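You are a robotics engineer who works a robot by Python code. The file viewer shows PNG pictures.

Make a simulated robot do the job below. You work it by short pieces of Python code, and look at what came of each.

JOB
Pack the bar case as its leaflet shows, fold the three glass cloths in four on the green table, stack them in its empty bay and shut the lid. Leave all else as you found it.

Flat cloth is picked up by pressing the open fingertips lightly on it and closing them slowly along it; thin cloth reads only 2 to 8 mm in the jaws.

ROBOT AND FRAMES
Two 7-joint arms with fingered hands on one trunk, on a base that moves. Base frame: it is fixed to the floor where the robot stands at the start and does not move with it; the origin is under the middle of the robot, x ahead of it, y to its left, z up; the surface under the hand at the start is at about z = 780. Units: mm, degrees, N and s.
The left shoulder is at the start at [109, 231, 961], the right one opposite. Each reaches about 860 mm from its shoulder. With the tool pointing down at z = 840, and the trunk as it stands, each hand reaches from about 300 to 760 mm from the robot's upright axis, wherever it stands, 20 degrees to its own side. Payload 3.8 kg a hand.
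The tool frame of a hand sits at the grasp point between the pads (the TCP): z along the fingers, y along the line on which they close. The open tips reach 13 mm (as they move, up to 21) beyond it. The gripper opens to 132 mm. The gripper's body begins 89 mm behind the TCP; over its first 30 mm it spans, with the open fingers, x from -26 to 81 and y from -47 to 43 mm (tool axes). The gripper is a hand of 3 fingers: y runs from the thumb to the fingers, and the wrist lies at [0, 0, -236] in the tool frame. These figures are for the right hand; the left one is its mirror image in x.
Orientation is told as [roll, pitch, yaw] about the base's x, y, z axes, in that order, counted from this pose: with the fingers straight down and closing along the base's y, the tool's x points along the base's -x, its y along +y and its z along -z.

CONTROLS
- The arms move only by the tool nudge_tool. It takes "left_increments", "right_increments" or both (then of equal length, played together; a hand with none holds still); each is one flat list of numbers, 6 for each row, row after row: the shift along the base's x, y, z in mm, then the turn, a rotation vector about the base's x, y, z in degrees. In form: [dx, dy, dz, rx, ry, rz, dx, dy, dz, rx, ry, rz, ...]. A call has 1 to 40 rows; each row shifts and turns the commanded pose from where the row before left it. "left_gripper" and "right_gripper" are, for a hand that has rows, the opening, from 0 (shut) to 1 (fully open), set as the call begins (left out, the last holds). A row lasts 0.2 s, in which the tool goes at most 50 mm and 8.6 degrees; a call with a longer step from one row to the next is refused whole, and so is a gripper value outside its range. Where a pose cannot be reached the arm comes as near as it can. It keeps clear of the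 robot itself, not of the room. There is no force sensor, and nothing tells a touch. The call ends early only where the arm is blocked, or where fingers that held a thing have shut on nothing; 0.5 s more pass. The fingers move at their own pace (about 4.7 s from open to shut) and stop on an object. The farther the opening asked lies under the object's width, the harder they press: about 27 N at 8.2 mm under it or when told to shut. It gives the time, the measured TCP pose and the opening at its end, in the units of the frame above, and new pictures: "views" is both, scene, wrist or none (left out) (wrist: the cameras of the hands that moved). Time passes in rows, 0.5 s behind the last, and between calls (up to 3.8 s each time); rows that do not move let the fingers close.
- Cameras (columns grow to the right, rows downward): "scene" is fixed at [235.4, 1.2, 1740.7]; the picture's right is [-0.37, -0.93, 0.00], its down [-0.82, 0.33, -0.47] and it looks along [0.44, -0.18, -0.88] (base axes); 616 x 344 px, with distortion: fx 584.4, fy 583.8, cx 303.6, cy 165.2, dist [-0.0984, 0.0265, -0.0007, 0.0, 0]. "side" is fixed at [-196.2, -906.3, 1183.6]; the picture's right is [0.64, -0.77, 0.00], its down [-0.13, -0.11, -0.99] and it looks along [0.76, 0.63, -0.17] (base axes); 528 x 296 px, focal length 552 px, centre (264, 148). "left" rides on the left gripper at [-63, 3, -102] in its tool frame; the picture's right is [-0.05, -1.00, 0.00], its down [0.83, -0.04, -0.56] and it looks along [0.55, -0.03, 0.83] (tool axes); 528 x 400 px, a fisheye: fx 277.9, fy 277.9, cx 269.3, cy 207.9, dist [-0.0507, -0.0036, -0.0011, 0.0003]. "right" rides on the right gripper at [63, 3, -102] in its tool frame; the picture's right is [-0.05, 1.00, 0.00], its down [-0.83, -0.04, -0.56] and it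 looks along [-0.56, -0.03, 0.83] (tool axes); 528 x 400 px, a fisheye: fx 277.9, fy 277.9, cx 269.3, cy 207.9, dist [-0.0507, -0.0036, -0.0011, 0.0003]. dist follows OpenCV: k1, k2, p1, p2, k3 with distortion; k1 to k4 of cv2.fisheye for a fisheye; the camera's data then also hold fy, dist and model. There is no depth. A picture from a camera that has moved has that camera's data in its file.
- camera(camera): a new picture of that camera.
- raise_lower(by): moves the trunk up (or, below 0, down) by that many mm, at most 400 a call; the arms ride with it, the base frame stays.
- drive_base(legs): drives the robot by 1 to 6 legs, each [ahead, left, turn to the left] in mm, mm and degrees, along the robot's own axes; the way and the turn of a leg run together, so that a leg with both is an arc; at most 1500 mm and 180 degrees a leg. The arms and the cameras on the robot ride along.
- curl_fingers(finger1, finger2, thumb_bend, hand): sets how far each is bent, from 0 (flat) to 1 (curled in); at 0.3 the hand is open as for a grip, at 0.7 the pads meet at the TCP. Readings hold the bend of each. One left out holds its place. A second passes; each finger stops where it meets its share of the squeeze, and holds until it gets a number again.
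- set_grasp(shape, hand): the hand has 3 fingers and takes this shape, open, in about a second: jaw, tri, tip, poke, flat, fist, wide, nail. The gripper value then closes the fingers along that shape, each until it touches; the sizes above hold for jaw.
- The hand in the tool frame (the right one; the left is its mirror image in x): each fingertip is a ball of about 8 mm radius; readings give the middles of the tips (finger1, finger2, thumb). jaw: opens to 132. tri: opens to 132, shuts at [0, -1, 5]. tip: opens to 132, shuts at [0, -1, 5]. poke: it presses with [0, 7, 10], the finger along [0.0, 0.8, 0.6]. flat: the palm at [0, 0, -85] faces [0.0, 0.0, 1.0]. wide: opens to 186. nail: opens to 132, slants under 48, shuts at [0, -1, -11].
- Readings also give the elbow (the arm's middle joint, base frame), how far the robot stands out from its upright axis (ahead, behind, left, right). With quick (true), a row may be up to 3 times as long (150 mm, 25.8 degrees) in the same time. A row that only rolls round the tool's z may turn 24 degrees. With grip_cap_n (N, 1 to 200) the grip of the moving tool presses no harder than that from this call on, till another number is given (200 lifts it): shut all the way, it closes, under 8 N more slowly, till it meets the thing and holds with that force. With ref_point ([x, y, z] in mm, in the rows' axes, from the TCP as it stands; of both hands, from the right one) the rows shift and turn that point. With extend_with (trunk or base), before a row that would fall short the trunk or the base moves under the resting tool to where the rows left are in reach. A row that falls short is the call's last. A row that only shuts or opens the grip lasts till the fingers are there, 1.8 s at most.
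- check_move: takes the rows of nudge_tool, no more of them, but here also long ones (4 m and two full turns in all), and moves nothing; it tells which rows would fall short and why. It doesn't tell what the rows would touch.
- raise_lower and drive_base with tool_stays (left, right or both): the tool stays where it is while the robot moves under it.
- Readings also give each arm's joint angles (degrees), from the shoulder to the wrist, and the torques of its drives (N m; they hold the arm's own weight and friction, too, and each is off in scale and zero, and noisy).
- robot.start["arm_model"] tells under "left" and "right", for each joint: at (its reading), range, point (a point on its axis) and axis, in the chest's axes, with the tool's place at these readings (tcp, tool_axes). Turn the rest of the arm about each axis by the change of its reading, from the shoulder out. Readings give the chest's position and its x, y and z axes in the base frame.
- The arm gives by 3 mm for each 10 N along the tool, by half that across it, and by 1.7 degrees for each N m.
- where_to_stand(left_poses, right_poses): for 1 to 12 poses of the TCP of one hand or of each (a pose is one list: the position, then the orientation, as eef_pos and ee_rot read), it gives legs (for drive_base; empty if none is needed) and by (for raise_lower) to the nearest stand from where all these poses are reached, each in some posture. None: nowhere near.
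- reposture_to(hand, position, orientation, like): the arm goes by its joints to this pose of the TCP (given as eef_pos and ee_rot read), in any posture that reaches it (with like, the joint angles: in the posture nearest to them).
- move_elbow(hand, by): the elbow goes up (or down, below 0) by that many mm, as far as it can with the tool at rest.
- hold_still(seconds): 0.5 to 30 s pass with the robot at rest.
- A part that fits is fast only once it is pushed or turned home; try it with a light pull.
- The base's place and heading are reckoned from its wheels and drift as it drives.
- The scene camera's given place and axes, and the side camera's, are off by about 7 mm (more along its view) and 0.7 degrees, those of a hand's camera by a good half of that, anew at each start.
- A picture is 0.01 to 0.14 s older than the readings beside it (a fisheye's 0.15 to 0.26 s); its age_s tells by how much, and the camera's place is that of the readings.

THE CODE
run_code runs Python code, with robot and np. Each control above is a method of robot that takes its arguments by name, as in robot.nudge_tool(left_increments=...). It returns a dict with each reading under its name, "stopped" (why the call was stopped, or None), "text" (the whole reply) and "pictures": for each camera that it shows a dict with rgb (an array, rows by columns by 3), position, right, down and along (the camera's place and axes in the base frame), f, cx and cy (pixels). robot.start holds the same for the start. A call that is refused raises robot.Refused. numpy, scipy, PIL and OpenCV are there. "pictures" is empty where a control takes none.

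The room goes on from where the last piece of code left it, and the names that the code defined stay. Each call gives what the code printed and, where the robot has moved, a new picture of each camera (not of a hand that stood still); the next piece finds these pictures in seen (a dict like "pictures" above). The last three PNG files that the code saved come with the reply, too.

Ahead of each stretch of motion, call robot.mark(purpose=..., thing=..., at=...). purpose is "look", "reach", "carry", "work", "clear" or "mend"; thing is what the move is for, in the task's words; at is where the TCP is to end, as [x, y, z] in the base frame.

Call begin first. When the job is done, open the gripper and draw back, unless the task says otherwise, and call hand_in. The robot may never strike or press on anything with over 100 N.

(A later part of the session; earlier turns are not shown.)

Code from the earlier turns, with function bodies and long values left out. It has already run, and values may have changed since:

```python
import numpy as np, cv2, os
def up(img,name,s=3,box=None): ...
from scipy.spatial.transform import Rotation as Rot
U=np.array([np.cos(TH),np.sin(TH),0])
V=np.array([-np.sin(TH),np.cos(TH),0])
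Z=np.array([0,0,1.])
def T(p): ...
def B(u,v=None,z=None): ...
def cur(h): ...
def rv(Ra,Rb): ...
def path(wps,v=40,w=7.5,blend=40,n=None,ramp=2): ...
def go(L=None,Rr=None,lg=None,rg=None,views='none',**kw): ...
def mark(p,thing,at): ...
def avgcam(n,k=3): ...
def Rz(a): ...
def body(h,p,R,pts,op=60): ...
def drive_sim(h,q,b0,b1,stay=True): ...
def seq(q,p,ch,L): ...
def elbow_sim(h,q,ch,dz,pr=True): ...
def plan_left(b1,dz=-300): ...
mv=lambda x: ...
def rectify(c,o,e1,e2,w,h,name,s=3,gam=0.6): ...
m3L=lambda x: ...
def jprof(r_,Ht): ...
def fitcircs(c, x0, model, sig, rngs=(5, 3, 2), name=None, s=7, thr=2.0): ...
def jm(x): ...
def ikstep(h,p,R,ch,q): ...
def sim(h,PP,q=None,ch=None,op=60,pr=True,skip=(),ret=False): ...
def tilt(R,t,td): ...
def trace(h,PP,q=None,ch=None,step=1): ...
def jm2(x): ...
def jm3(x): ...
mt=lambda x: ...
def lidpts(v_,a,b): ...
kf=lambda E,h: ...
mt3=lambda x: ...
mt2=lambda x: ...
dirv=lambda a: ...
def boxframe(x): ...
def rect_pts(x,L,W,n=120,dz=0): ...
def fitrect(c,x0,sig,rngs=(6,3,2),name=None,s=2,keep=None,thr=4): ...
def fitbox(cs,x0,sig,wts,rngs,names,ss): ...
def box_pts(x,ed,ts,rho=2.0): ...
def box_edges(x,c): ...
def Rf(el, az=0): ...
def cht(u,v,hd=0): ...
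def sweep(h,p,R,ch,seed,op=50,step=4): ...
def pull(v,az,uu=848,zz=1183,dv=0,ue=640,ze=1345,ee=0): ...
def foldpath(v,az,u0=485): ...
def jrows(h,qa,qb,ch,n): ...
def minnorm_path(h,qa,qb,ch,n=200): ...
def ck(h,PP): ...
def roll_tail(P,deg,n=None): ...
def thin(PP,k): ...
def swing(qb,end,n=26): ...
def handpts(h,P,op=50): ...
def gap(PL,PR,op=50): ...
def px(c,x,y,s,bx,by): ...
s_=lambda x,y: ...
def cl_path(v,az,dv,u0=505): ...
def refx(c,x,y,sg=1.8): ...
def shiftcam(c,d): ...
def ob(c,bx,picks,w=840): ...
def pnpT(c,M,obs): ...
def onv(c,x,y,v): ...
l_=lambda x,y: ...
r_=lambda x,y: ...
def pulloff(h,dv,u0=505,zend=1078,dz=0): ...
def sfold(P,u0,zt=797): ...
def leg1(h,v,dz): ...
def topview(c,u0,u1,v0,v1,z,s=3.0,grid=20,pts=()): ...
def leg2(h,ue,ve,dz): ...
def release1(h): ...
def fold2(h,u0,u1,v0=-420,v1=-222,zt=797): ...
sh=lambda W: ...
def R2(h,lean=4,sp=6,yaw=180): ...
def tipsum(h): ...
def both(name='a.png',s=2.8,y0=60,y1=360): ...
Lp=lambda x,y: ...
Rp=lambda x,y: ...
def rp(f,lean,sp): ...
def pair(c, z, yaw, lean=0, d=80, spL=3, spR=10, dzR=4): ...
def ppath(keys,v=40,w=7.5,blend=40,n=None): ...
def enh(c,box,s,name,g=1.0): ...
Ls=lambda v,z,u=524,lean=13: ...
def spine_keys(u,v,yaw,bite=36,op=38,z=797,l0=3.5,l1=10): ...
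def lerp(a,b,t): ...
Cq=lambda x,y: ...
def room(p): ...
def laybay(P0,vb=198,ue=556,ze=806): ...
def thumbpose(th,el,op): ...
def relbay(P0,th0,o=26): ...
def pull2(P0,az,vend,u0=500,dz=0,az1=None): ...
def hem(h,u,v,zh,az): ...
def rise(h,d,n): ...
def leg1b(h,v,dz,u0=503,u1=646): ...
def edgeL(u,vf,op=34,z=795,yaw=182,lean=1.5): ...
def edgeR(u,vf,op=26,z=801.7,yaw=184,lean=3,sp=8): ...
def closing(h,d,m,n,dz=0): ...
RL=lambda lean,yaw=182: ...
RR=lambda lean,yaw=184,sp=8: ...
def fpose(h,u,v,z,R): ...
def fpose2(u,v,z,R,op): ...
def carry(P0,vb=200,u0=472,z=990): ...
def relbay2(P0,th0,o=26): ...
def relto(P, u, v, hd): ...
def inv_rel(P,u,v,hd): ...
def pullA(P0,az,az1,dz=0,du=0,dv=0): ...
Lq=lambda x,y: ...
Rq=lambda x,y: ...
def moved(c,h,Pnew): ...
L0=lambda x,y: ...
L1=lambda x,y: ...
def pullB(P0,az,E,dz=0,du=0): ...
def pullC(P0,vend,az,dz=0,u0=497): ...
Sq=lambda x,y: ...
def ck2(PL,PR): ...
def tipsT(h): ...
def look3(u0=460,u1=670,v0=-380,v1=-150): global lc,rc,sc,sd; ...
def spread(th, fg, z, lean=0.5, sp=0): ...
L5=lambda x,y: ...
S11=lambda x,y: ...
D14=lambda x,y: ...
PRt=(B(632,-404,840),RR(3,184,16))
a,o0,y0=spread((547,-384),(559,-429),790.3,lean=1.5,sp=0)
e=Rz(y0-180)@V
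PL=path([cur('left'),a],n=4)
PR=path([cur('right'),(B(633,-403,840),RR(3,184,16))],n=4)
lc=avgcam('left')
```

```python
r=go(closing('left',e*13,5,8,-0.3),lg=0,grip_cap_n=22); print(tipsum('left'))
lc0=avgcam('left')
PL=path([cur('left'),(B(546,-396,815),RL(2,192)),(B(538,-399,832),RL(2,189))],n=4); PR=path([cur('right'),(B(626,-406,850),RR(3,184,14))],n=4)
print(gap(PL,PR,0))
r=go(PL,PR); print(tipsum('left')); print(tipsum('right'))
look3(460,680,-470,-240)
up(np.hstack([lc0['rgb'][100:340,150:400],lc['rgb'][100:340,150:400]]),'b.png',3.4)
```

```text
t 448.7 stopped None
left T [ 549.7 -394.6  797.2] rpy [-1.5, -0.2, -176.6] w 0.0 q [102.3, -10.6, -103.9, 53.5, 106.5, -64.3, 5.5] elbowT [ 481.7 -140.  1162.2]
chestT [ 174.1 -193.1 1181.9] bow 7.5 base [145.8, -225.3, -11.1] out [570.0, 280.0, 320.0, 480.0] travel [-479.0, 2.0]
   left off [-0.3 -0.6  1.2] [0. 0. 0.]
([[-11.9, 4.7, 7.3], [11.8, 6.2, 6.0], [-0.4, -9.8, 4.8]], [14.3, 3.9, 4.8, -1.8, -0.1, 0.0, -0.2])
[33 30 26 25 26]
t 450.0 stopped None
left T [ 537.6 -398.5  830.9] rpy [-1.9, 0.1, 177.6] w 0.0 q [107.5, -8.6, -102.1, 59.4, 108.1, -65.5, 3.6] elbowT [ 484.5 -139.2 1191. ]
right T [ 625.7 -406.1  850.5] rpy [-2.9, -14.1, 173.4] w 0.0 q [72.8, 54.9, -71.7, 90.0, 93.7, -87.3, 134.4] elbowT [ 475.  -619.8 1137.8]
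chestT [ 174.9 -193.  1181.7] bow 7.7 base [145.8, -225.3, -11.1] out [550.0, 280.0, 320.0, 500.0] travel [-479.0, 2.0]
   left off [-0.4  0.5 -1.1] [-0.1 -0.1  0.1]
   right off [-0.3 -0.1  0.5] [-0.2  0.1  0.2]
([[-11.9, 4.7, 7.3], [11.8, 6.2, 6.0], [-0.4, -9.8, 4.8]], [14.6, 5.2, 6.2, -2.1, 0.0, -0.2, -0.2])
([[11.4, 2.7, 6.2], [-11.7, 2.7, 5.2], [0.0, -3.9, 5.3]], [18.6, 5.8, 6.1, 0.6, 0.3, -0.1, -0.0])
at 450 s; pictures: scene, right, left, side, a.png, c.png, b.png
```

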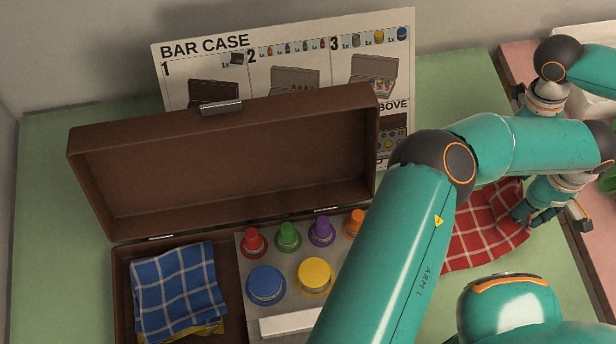

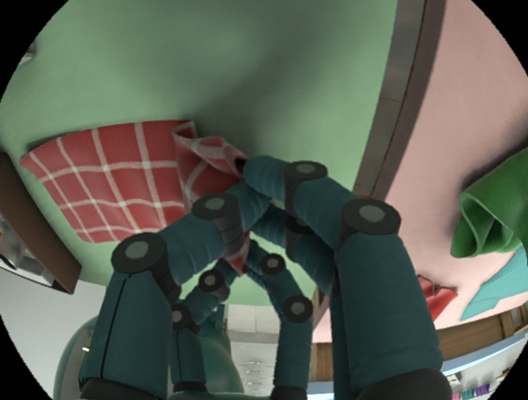

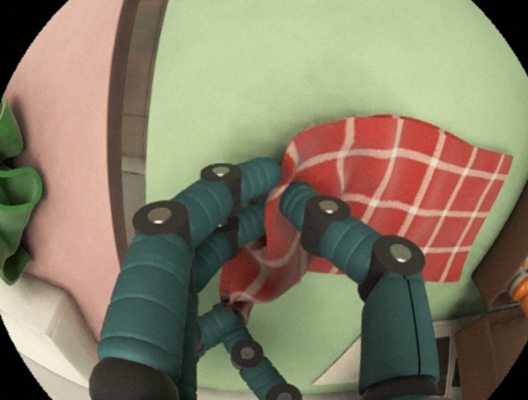

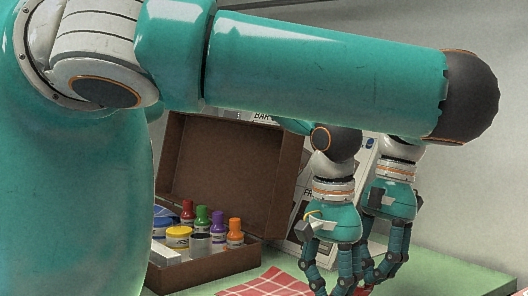

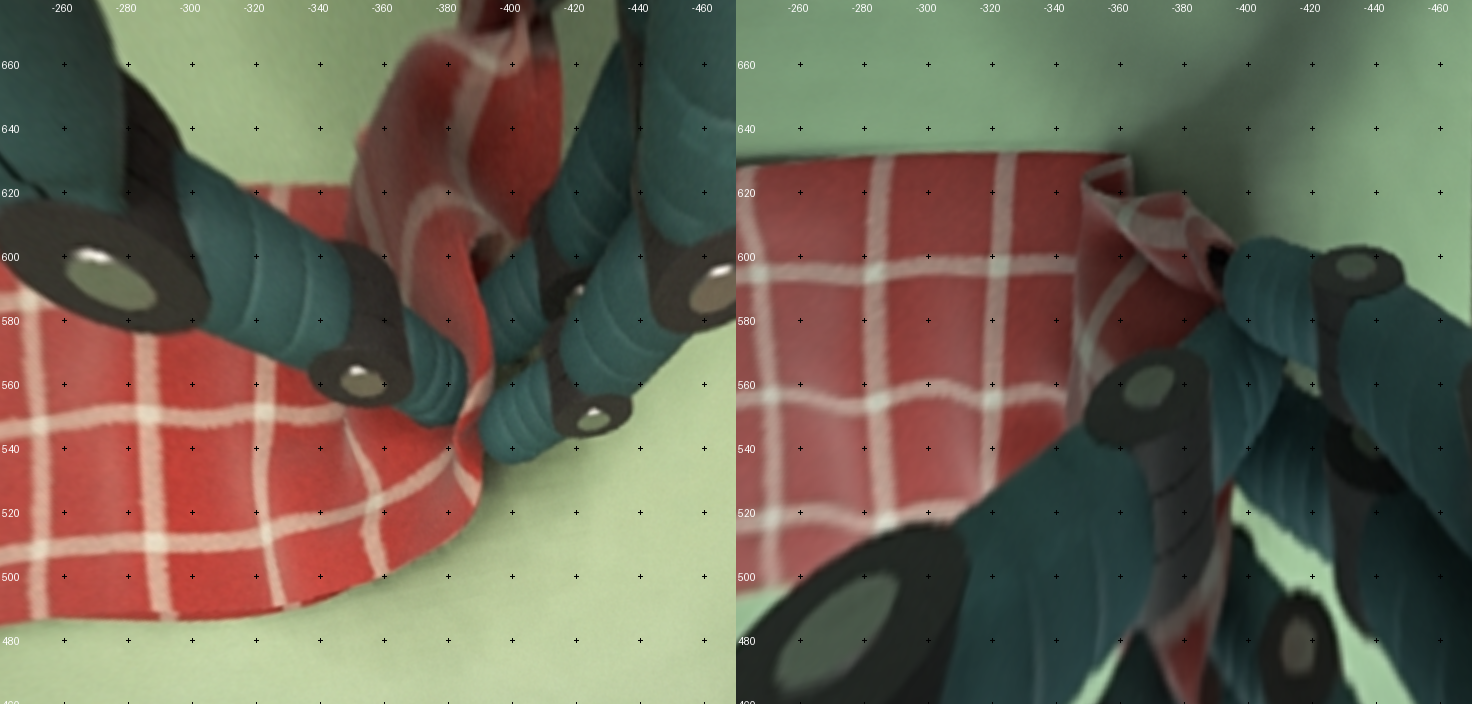

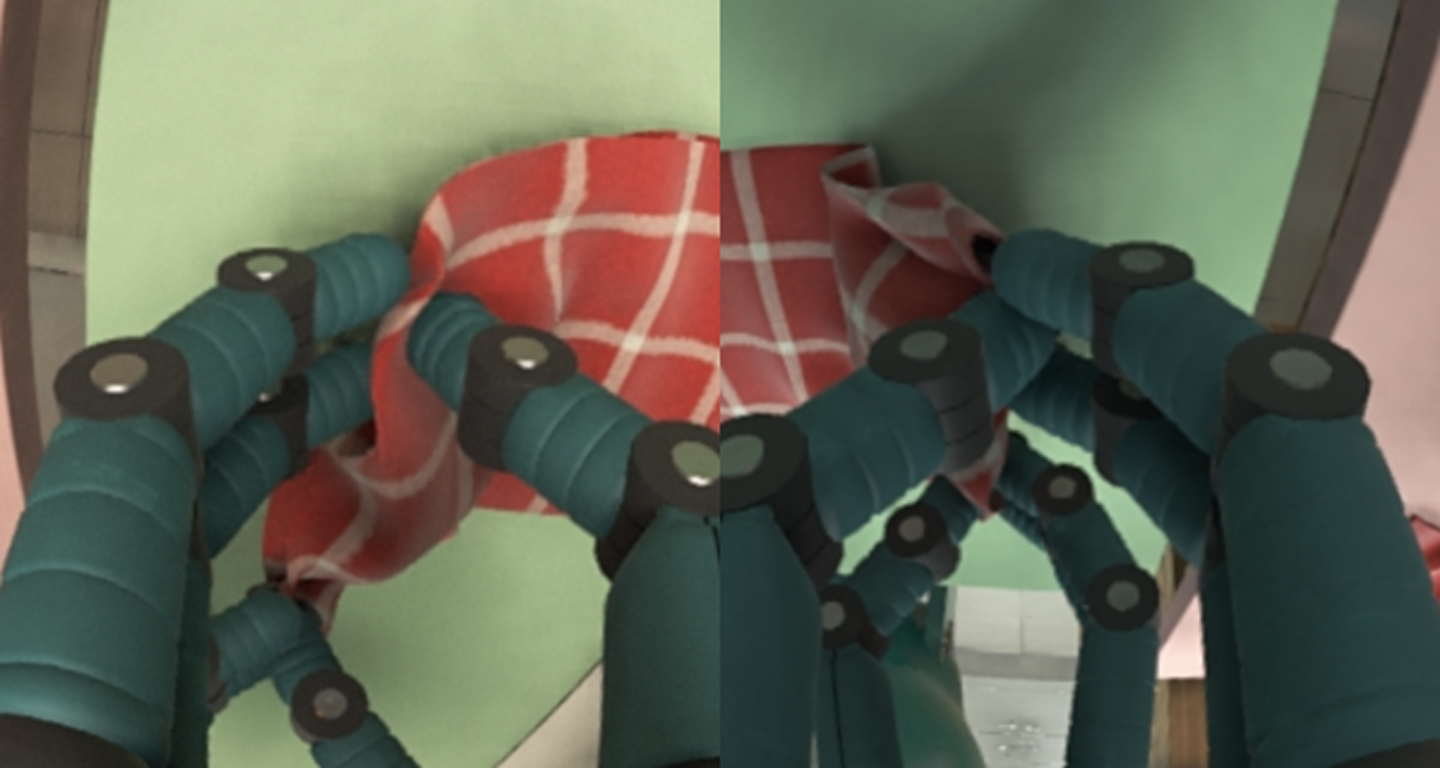

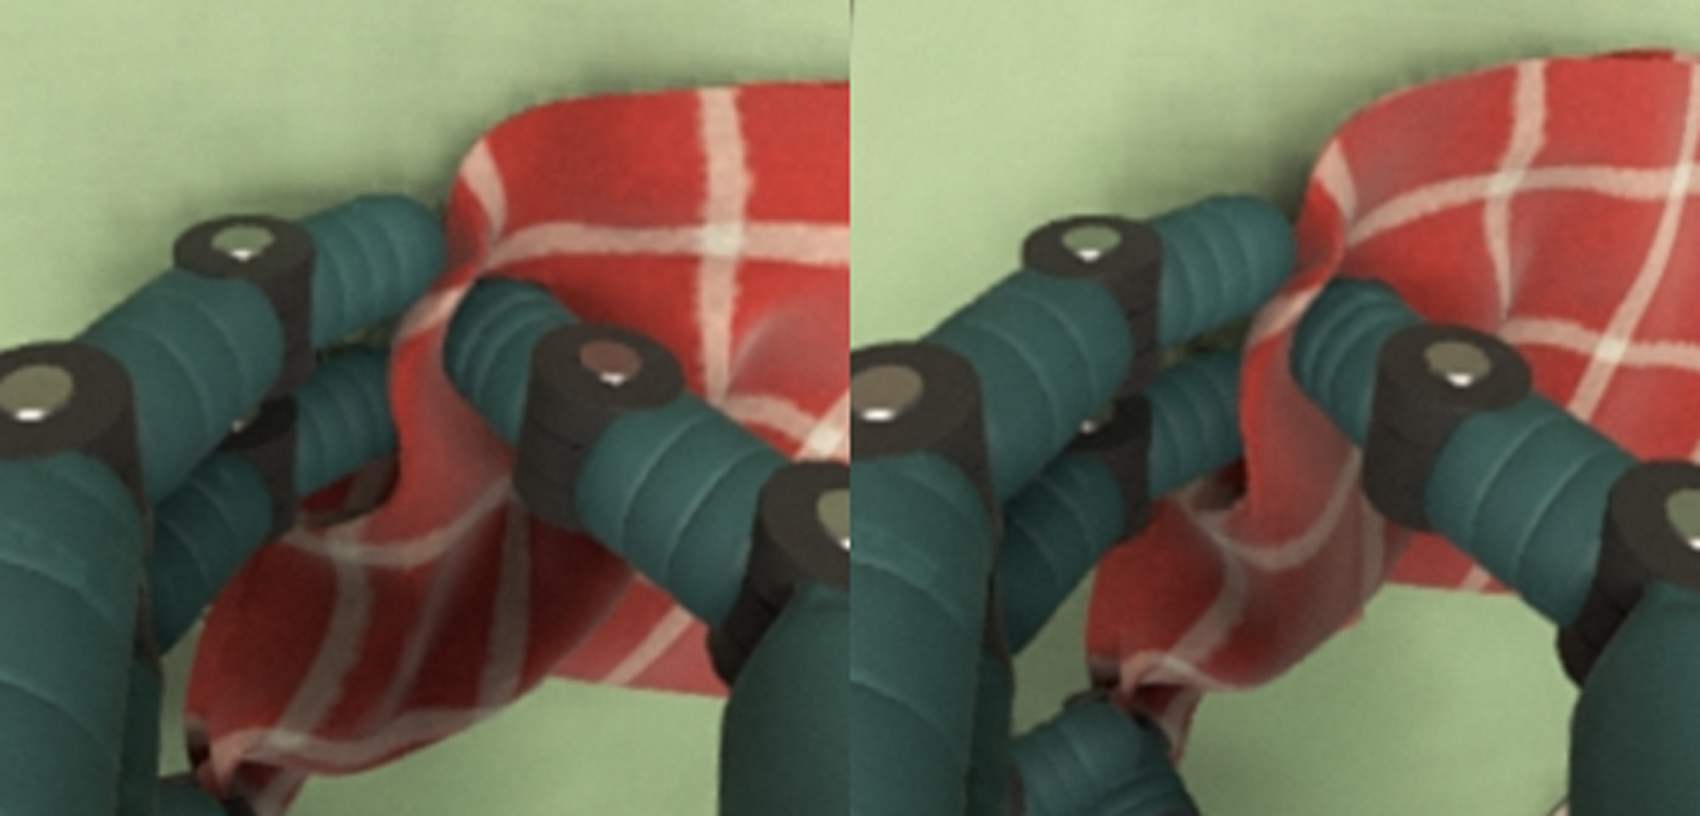

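```python
WL=[cur('left'),(B(523,-377,854),RL(3,186)),(B(514,-338,864),RL(6,184))]
WR=[cur('right'),(B(613,-373,873),RR(4,184,12)),(B(605,-326,881),RR(7,184,12))]
PL,PR=path(WL,n=7,blend=25),path(WR,n=7,blend=25)
print(gap(PL,PR,0)); print(np.round([np.linalg.norm(a[0]-b[0]) for a,b in zip(PL,PR)])); print(ck2(PL,PR)[:50])
mark('work','fold the red glass cloth a second time',B(511,-250,820))
r=go(PL,PR); print(tipsum('left')); print(tipsum('right'))
look3(460,680,-410,-170)
sd=avgcam('side',6); up(sd['rgb'],'b.png',9,(215,215,365,296))
```

```text
[26 25 24 22 21 22 22 23]
[91. 91. 91. 92. 92. 93. 93. 93.]
every row is in reach
left fingertips at the last 
t 451.9 stopped None
left T [ 514.6 -337.9  862.8] rpy [-6.0, -0.1, 172.7] w 0.0 q [112.3, 1.8, -102.0, 79.5, 107.6, -66.3, 7.6] elbowT [ 505.7  -98.  1237.9]
right T [ 605.1 -325.1  880.9] rpy [-7.3, -11.8, 174.0] w 0.0 q [75.7, 50.9, -70.3, 97.4, 95.2, -84.9, 145.7] elbowT [ 489.7 -597.4 1144.2]
chestT [ 174.1 -192.9 1182.3] bow 7.4 base [145.8, -225.3, -11.1] out [530.0, 280.0, 320.0, 470.0] travel [-479.0, 2.0]
   left off [ 0.6  0.1 -1.2] [0.  0.1 0.2]
   right off [ 0.1  0.9 -0.1] [ 0.1 -0.1 -0. ]
([[-11.9, 4.7, 7.3], [11.8, 6.2, 6.0], [-0.4, -9.8, 4.8]], [15.6, 5.3, 6.6, -2.0, 0.1, -0.2, -0.2])
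([[11.4, 2.7, 6.2], [-11.7, 2.7, 5.2], [0.0, -3.9, 5.3]], [18.8, 5.8, 6.6, 1.5, 0.3, 0.0, 0.1])
at 454 s; pictures: scene, right, left, side, a.png, c.png, b.png
```

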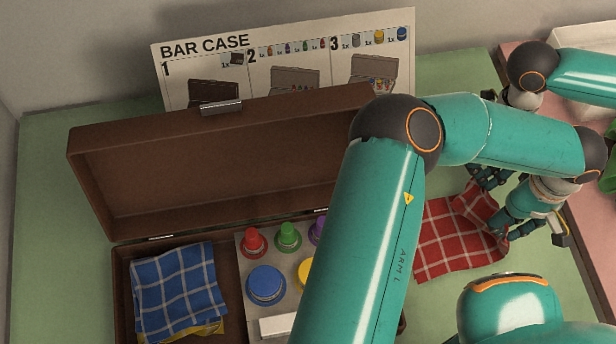

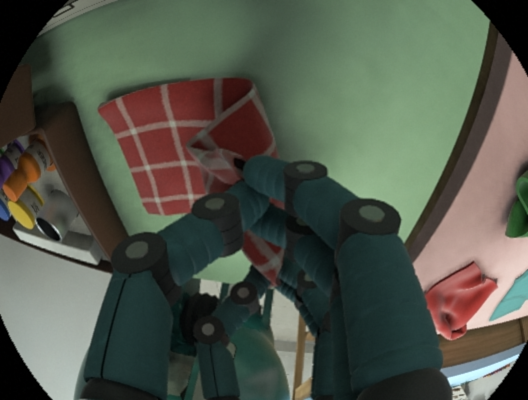

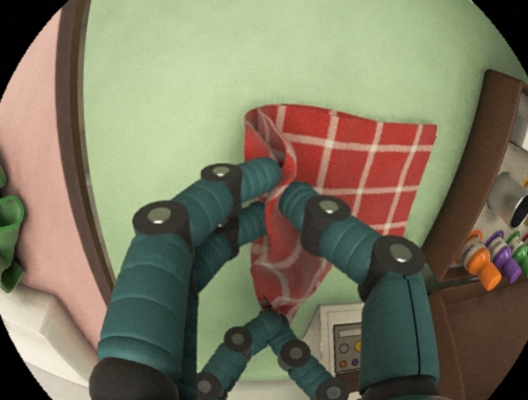

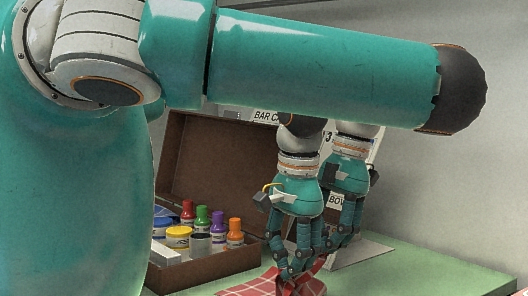

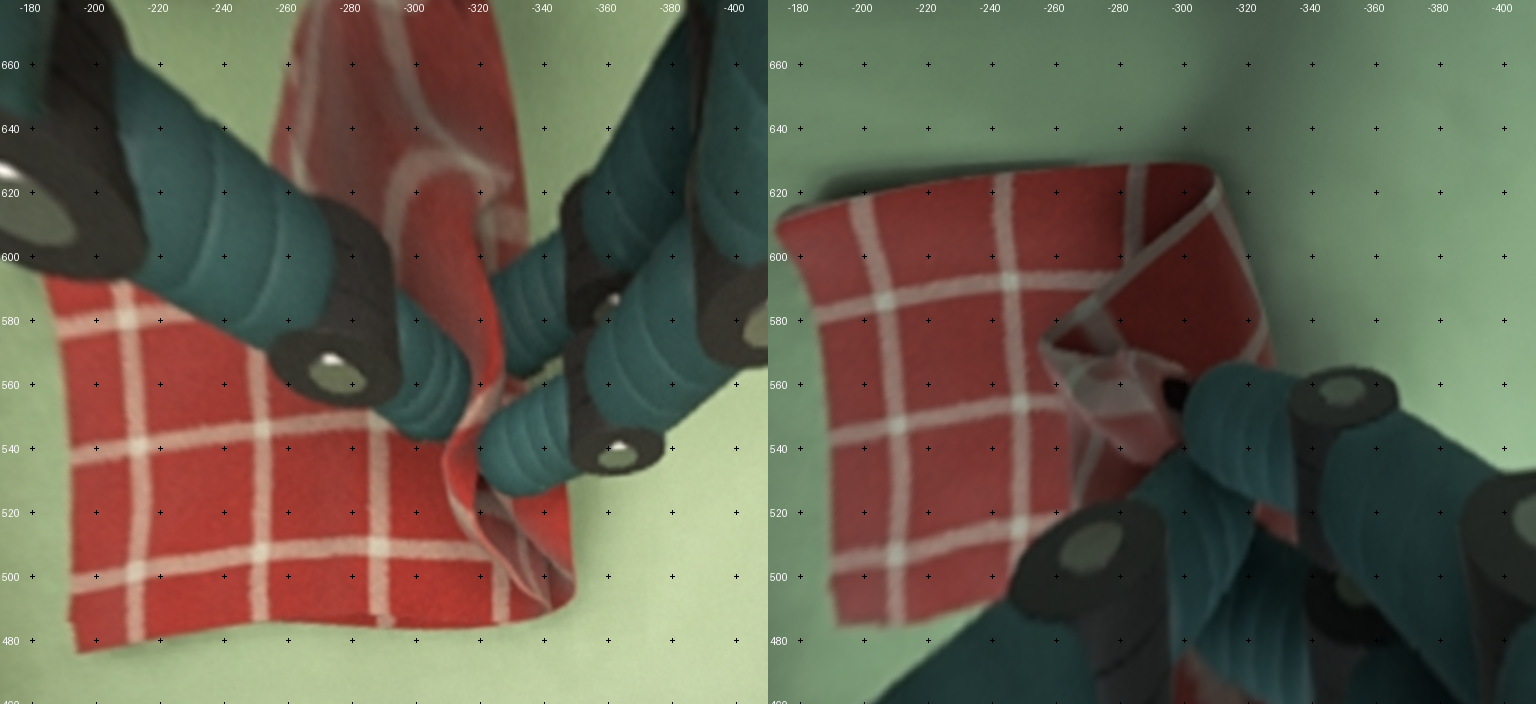

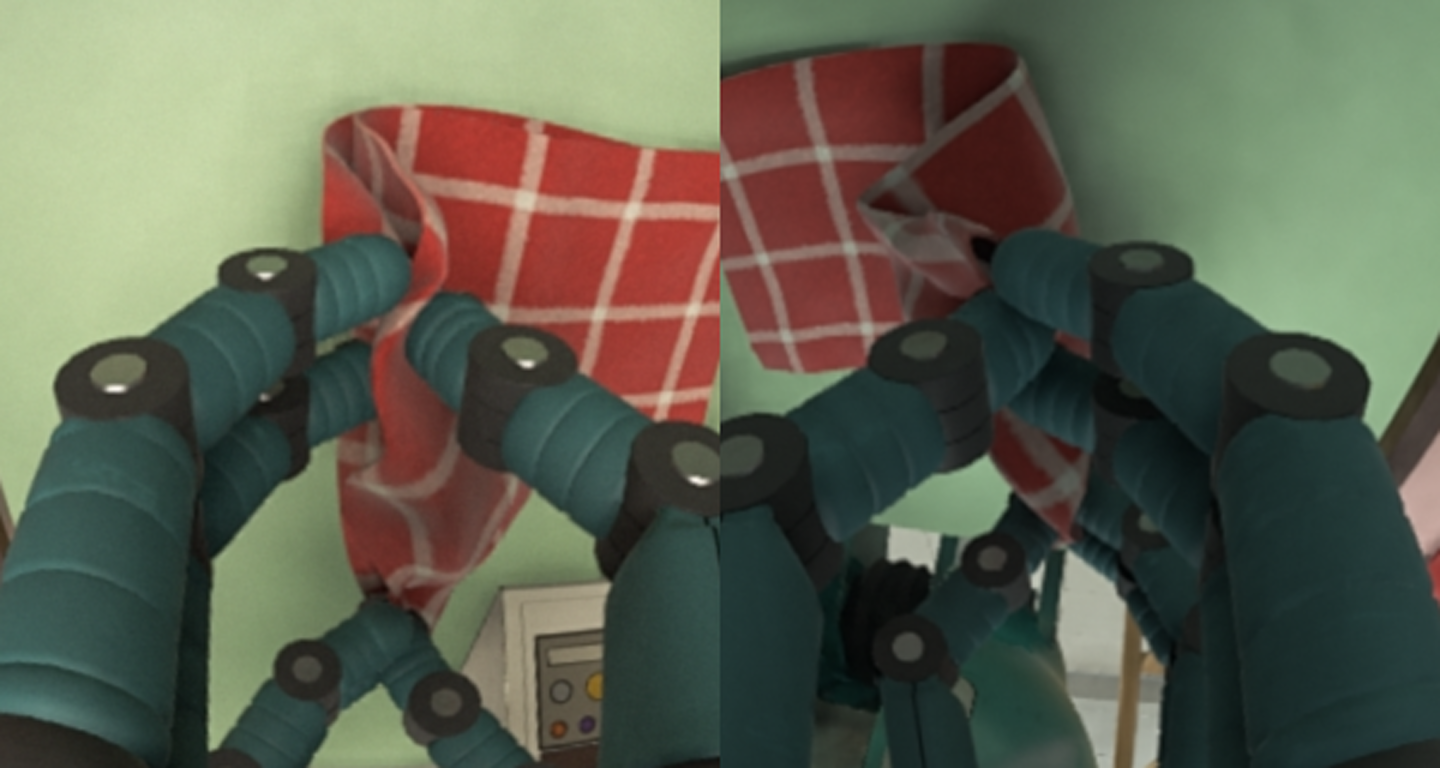

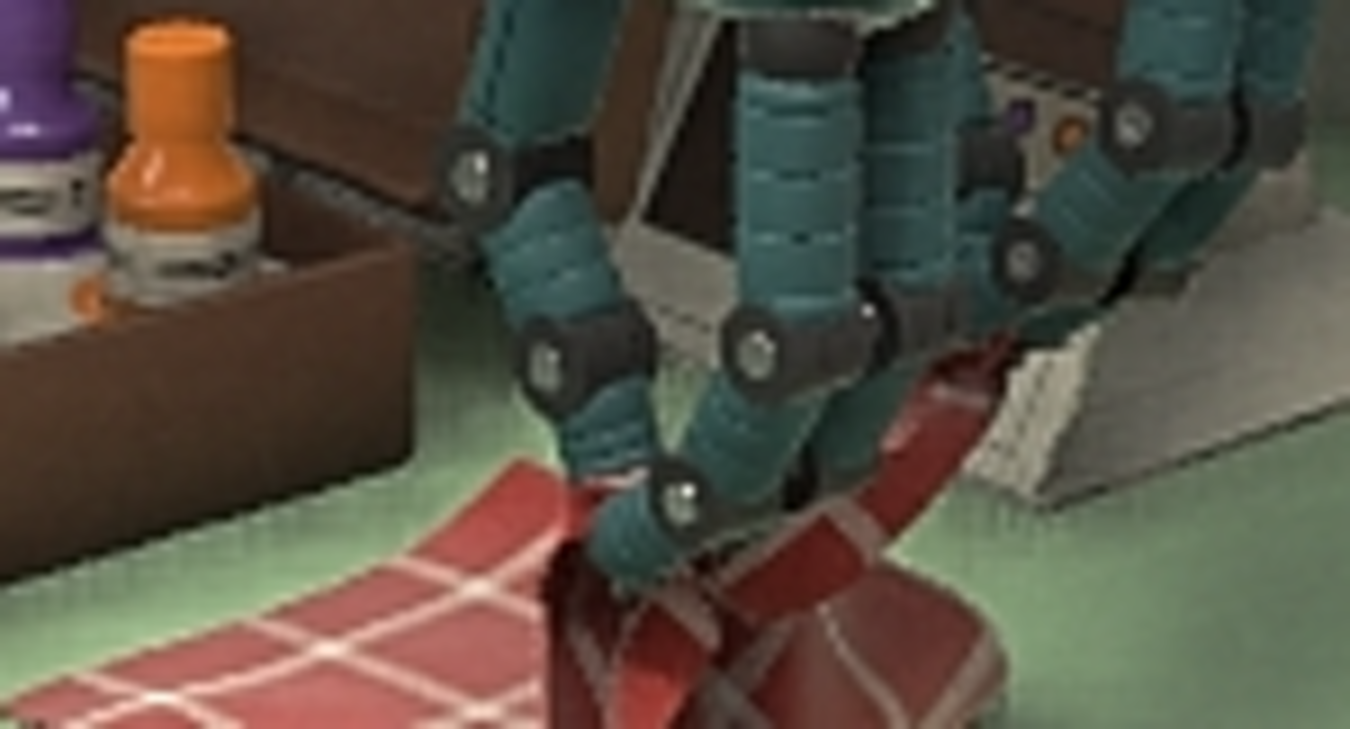

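```python
WL=[cur('left'),(B(515,-340,884),RL(2,184)),(B(515,-378,851),RL(2,184))]
WR=[cur('right'),(B(596,-338,922),RR(0,184,22)),(B(596,-392,887),RR(0,184,22))]
def sync(WL,WR,ns):
    PL=[WL[0]];PR=[WR[0]]
    K=np.r_[0,np.cumsum(ns)]; N=K[-1]
    from scipy.interpolate import CubicSpline
    def sp(W):
        pos=CubicSpline(K,np.array([w[0] for w in W]),bc_type='clamped'); rot=CubicSpline(K,np.array([rv(W[0][1],w[1]) for w in W]),bc_type='clamped')
        return [(pos(i),Rot.from_rotvec(rot(i)).as_matrix()@W[0][1]) for i in range(N+1)]
    return sp(WL),sp(WR)
def edged(PL,PR): return np.round([np.linalg.norm((b[0]+b[1]@np.array([0,0,4.])-B(4,5,4))-(a[0]+a[1]@np.array([12,6,6.]))) for a,b in zip(PL,PR)])
PL,PR=sync(WL,WR,[5,5])
print(gap(PL,PR,0),edged(PL,PR)); sim('left',PL,op=0); sim('right',PR,op=0); print(ck2(PL,PR)[:50])
```

```text
[22 23 25 29 33 36 37 37 37 36 36] [76. 76. 75. 74. 73. 73. 73. 73. 73. 73. 73.]
left 10 rows err 0.0 q [ 110.   -3. -101.   72.  107.  -64.    6.] elb [ 497. -118. 1219.] margin [ 56.  20.  45.  59.  56.  49. 163.] dq 3 {}
right 10 rows err 0.0 q [ 80.  54. -77.  91. 103. -93. 139.] elb [ 489. -604. 1167.] margin [87. 71. 70. 47. 59. 18. 26.] dq 4 {}
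every row is in reach
left fingertips at the last
at 454 s; pictures: scene, side
```

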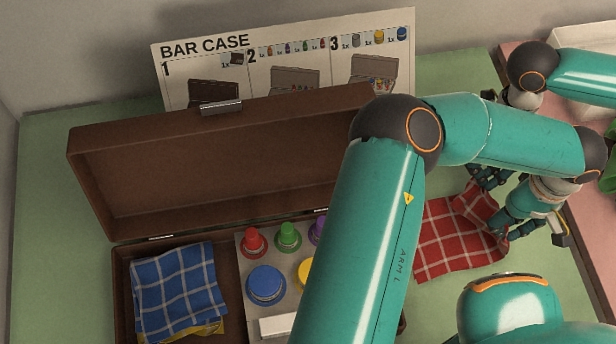

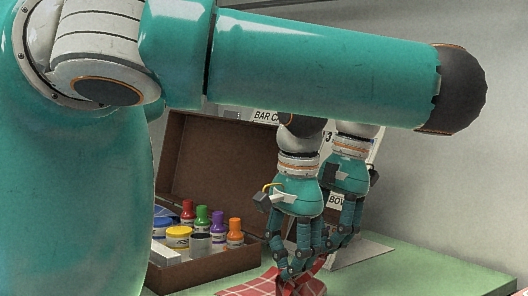

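```python
WR=[cur('right'),(B(591,-338,929),RR(0,184,20)),(B(591,-394,893),RR(0,184,20))]
PL,PR=sync(WL,WR,[5,5]); print(gap(PL,PR,0),edged(PL,PR)); print(ck2(PL,PR)[:30])
mark('work','fold the red glass cloth: straighten the raised half',WL[-1][0])
r=go(PL,PR); print(tipsum('left')); print(tipsum('right'))
look3(460,680,-410,-170)
sd=avgcam('side',6); up(sd['rgb'],'b.png',9,(235,215,385,296))
```

```text
[22 22 23 25 28 31 32 32 31 31 31] [76. 76. 74. 73. 73. 73. 73. 73. 73. 73. 73.]
every row is in reach
left fin
t 456.6 stopped None
left T [ 514.3 -378.8  851.9] rpy [-2.2, 0.0, 172.2] w 0.0 q [110.9, -3.1, -101.1, 72.4, 106.9, -64.4, 5.7] elbowT [ 496.7 -119.4 1220. ]
right T [ 590.9 -394.8  893. ] rpy [0.1, -19.9, 172.3] w 0.0 q [77.4, 55.6, -72.7, 95.1, 100.1, -94.2, 141.4] elbowT [ 481.4 -615.6 1161. ]
chestT [ 174.5 -193.2 1181.8] bow 7.6 base [145.8, -225.3, -11.1] out [540.0, 280.0, 320.0, 490.0] travel [-479.0, 2.0]
   left off [-0.7 -0.8  0.9] [ 0.2 -0.  -0.3]
   right off [-0.1 -0.8  0. ] [-0.1 -0.1 -0.2]
([[-11.9, 4.7, 7.3], [11.8, 6.2, 6.0], [-0.4, -9.8, 4.8]], [15.3, 5.6, 6.4, -1.5, 0.0, -0.2, -0.2])
([[11.4, 2.7, 6.2], [-11.7, 2.7, 5.2], [0.2, -4.5, 4.2]], [18.2, 6.0, 6.0, 1.0, 0.4, -0.1, -0.0])
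at 457 s; pictures: scene, right, left, side, a.png, c.png, b.png
```

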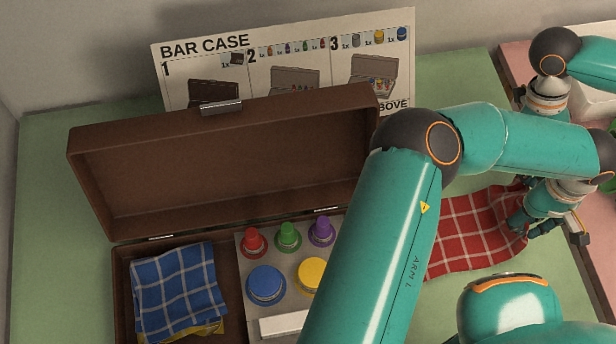

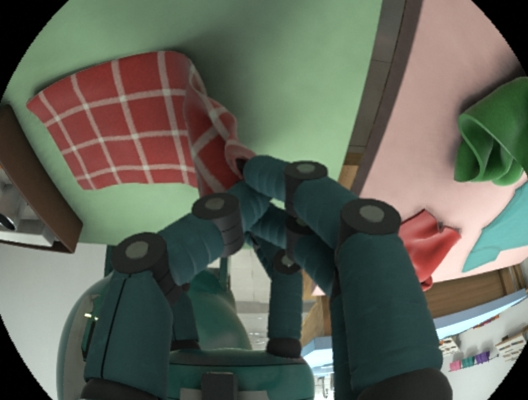

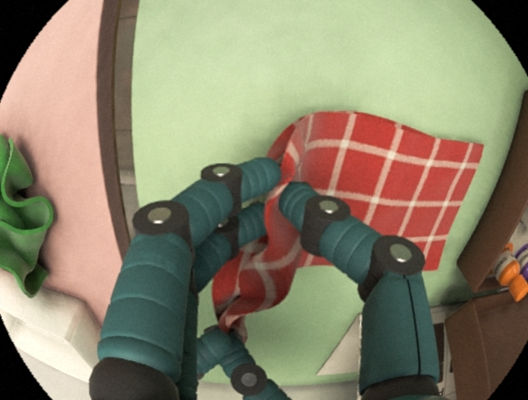

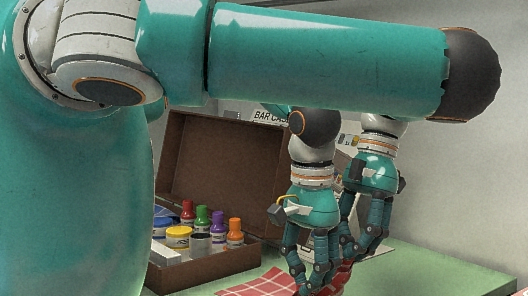

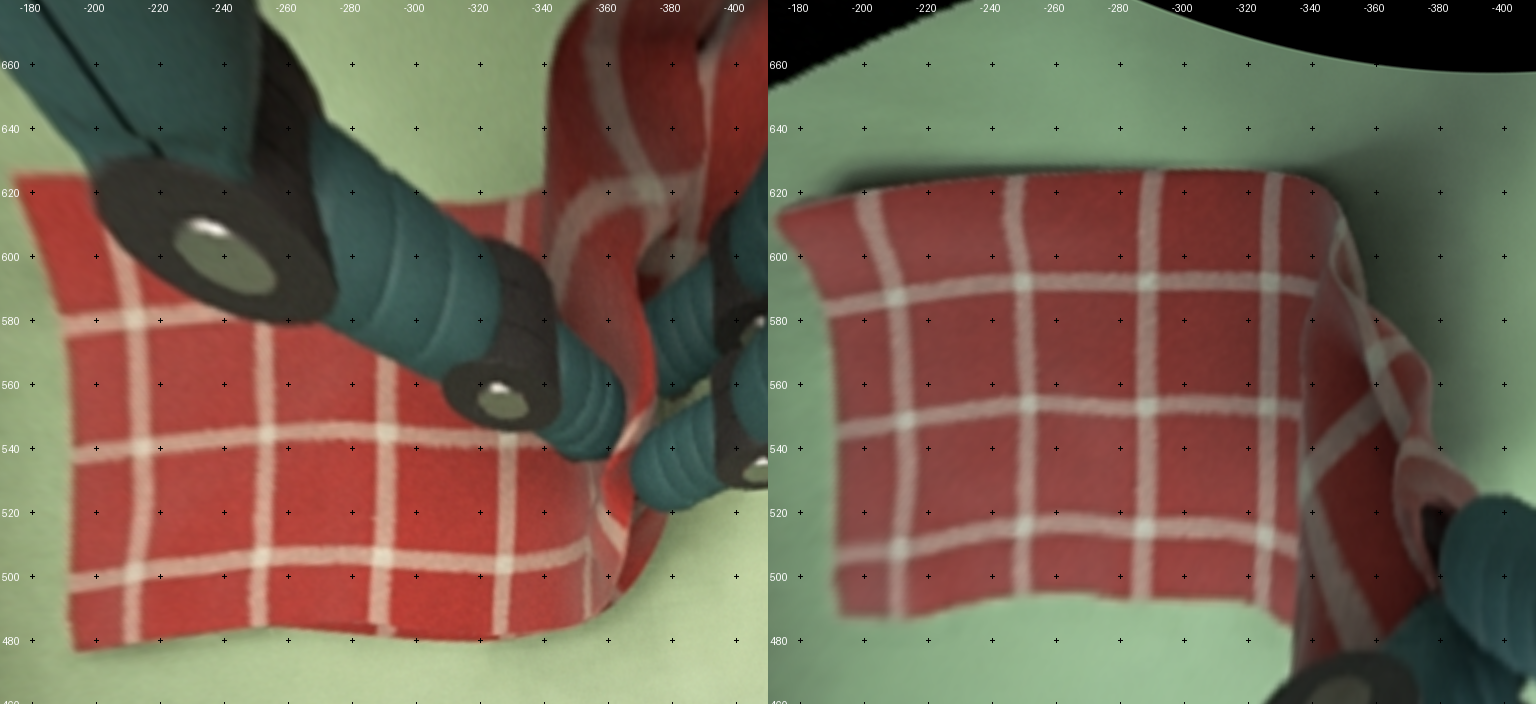

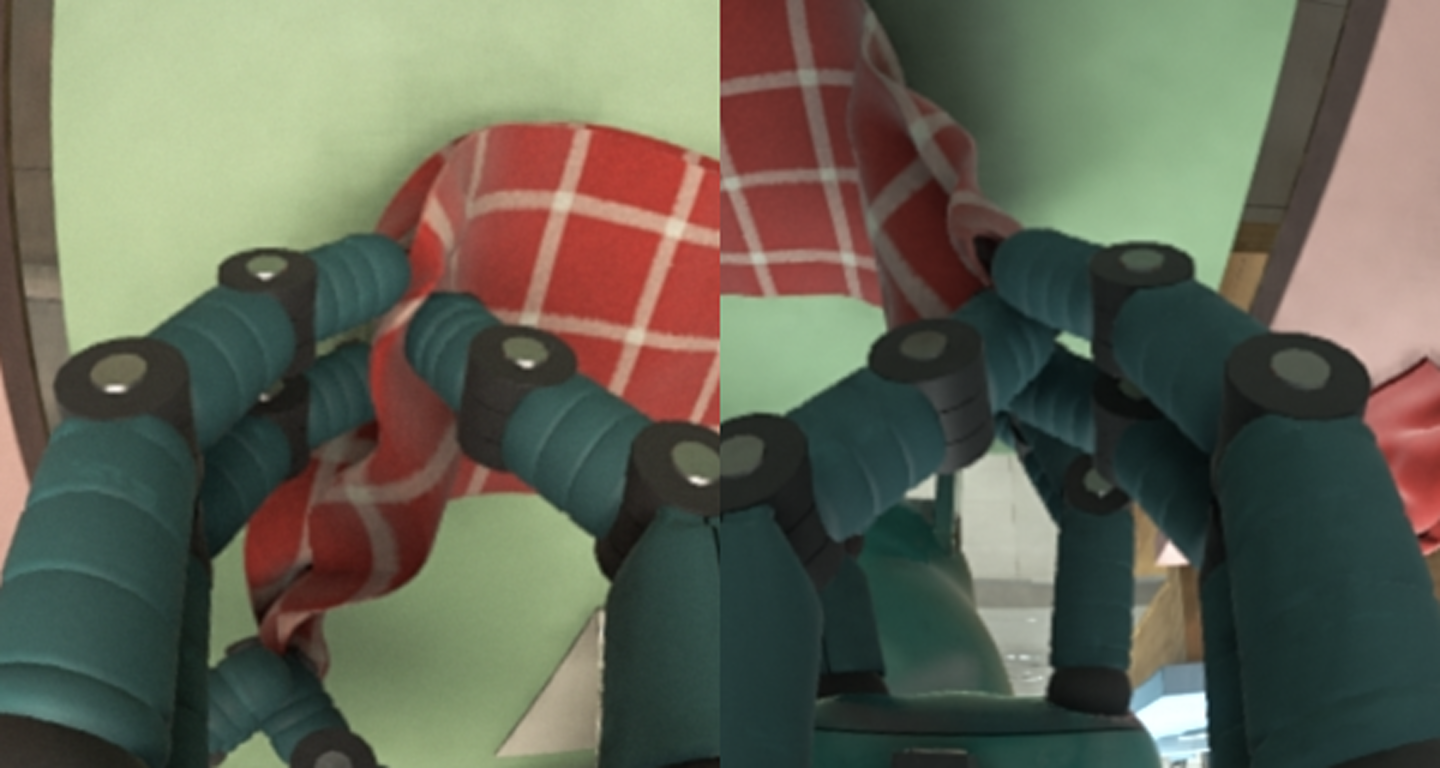

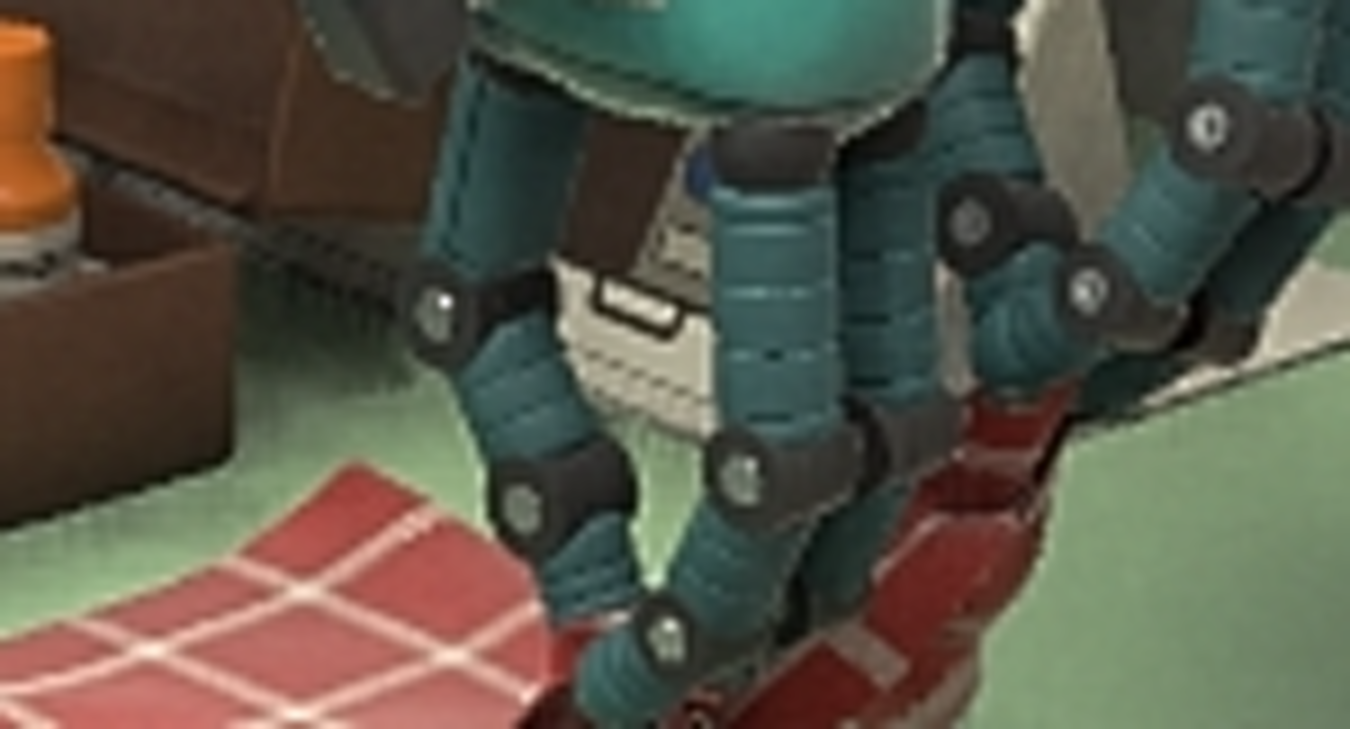

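```python
WL=[cur('left'),(B(513,-335,853),RL(1,183)),(B(511,-296,838),RL(0,182))]
WR=[cur('right'),(B(591,-327,896),RR(2,184,19)),(B(591,-265,871),RR(5,184,17))]
PL,PR=sync(WL,WR,[4,4]); print(gap(PL,PR,0),edged(PL,PR)); sim('right',PR,op=0); print(ck2(PL,PR)[:30])
mark('work','fold the red glass cloth a second time',B(510,-272,815))
r=go(PL,PR); print(tipsum('right'))
look3(460,680,-390,-160)
```

```text
[30 30 30 30 30 29 29 28 28] [73. 73. 73. 73. 74. 74. 75. 76. 77.]
right 8 rows err 0.0 q [ 79.  40. -74.  90.  98. -87. 150.] elb [ 517. -539. 1135.] margin [90. 63. 73. 49. 63. 21. 22.] dq 3 {}
every row is in reach
left fin
t 458.4 stopped None
left T [ 511.3 -295.3  837.5] rpy [0.0, -0.2, 170.7] w 0.0 q [109.9, 11.0, -106.2, 93.8, 99.3, -55.2, 11.7] elbowT [ 524.8  -47.2 1240. ]
right T [ 591.3 -264.5  871.6] rpy [-5.3, -17.0, 174.2] w 0.0 q [78.5, 39.5, -72.2, 90.1, 96.8, -88.3, 150.1] elbowT [ 515.8 -538.  1130.9]
chestT [ 174.2 -193.  1182.1] bow 7.5 base [145.8, -225.3, -11.1] out [530.0, 280.0, 310.0, 410.0] travel [-479.0, 2.0]
   left off [ 0.3  0.7 -0.5] [0.  0.2 0.2]
   right off [0.3 0.5 0.6] [0.1 0.1 0.2]
([[11.4, 2.7, 6.2], [-11.7, 2.7, 5.2], [0.2, -4.5, 4.2]], [19.2, 5.2, 6.1, 1.6, 0.2, 0.1, 0.0])
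at 458 s; pictures: scene, right, left, side, a.png, b.png, c.png
```

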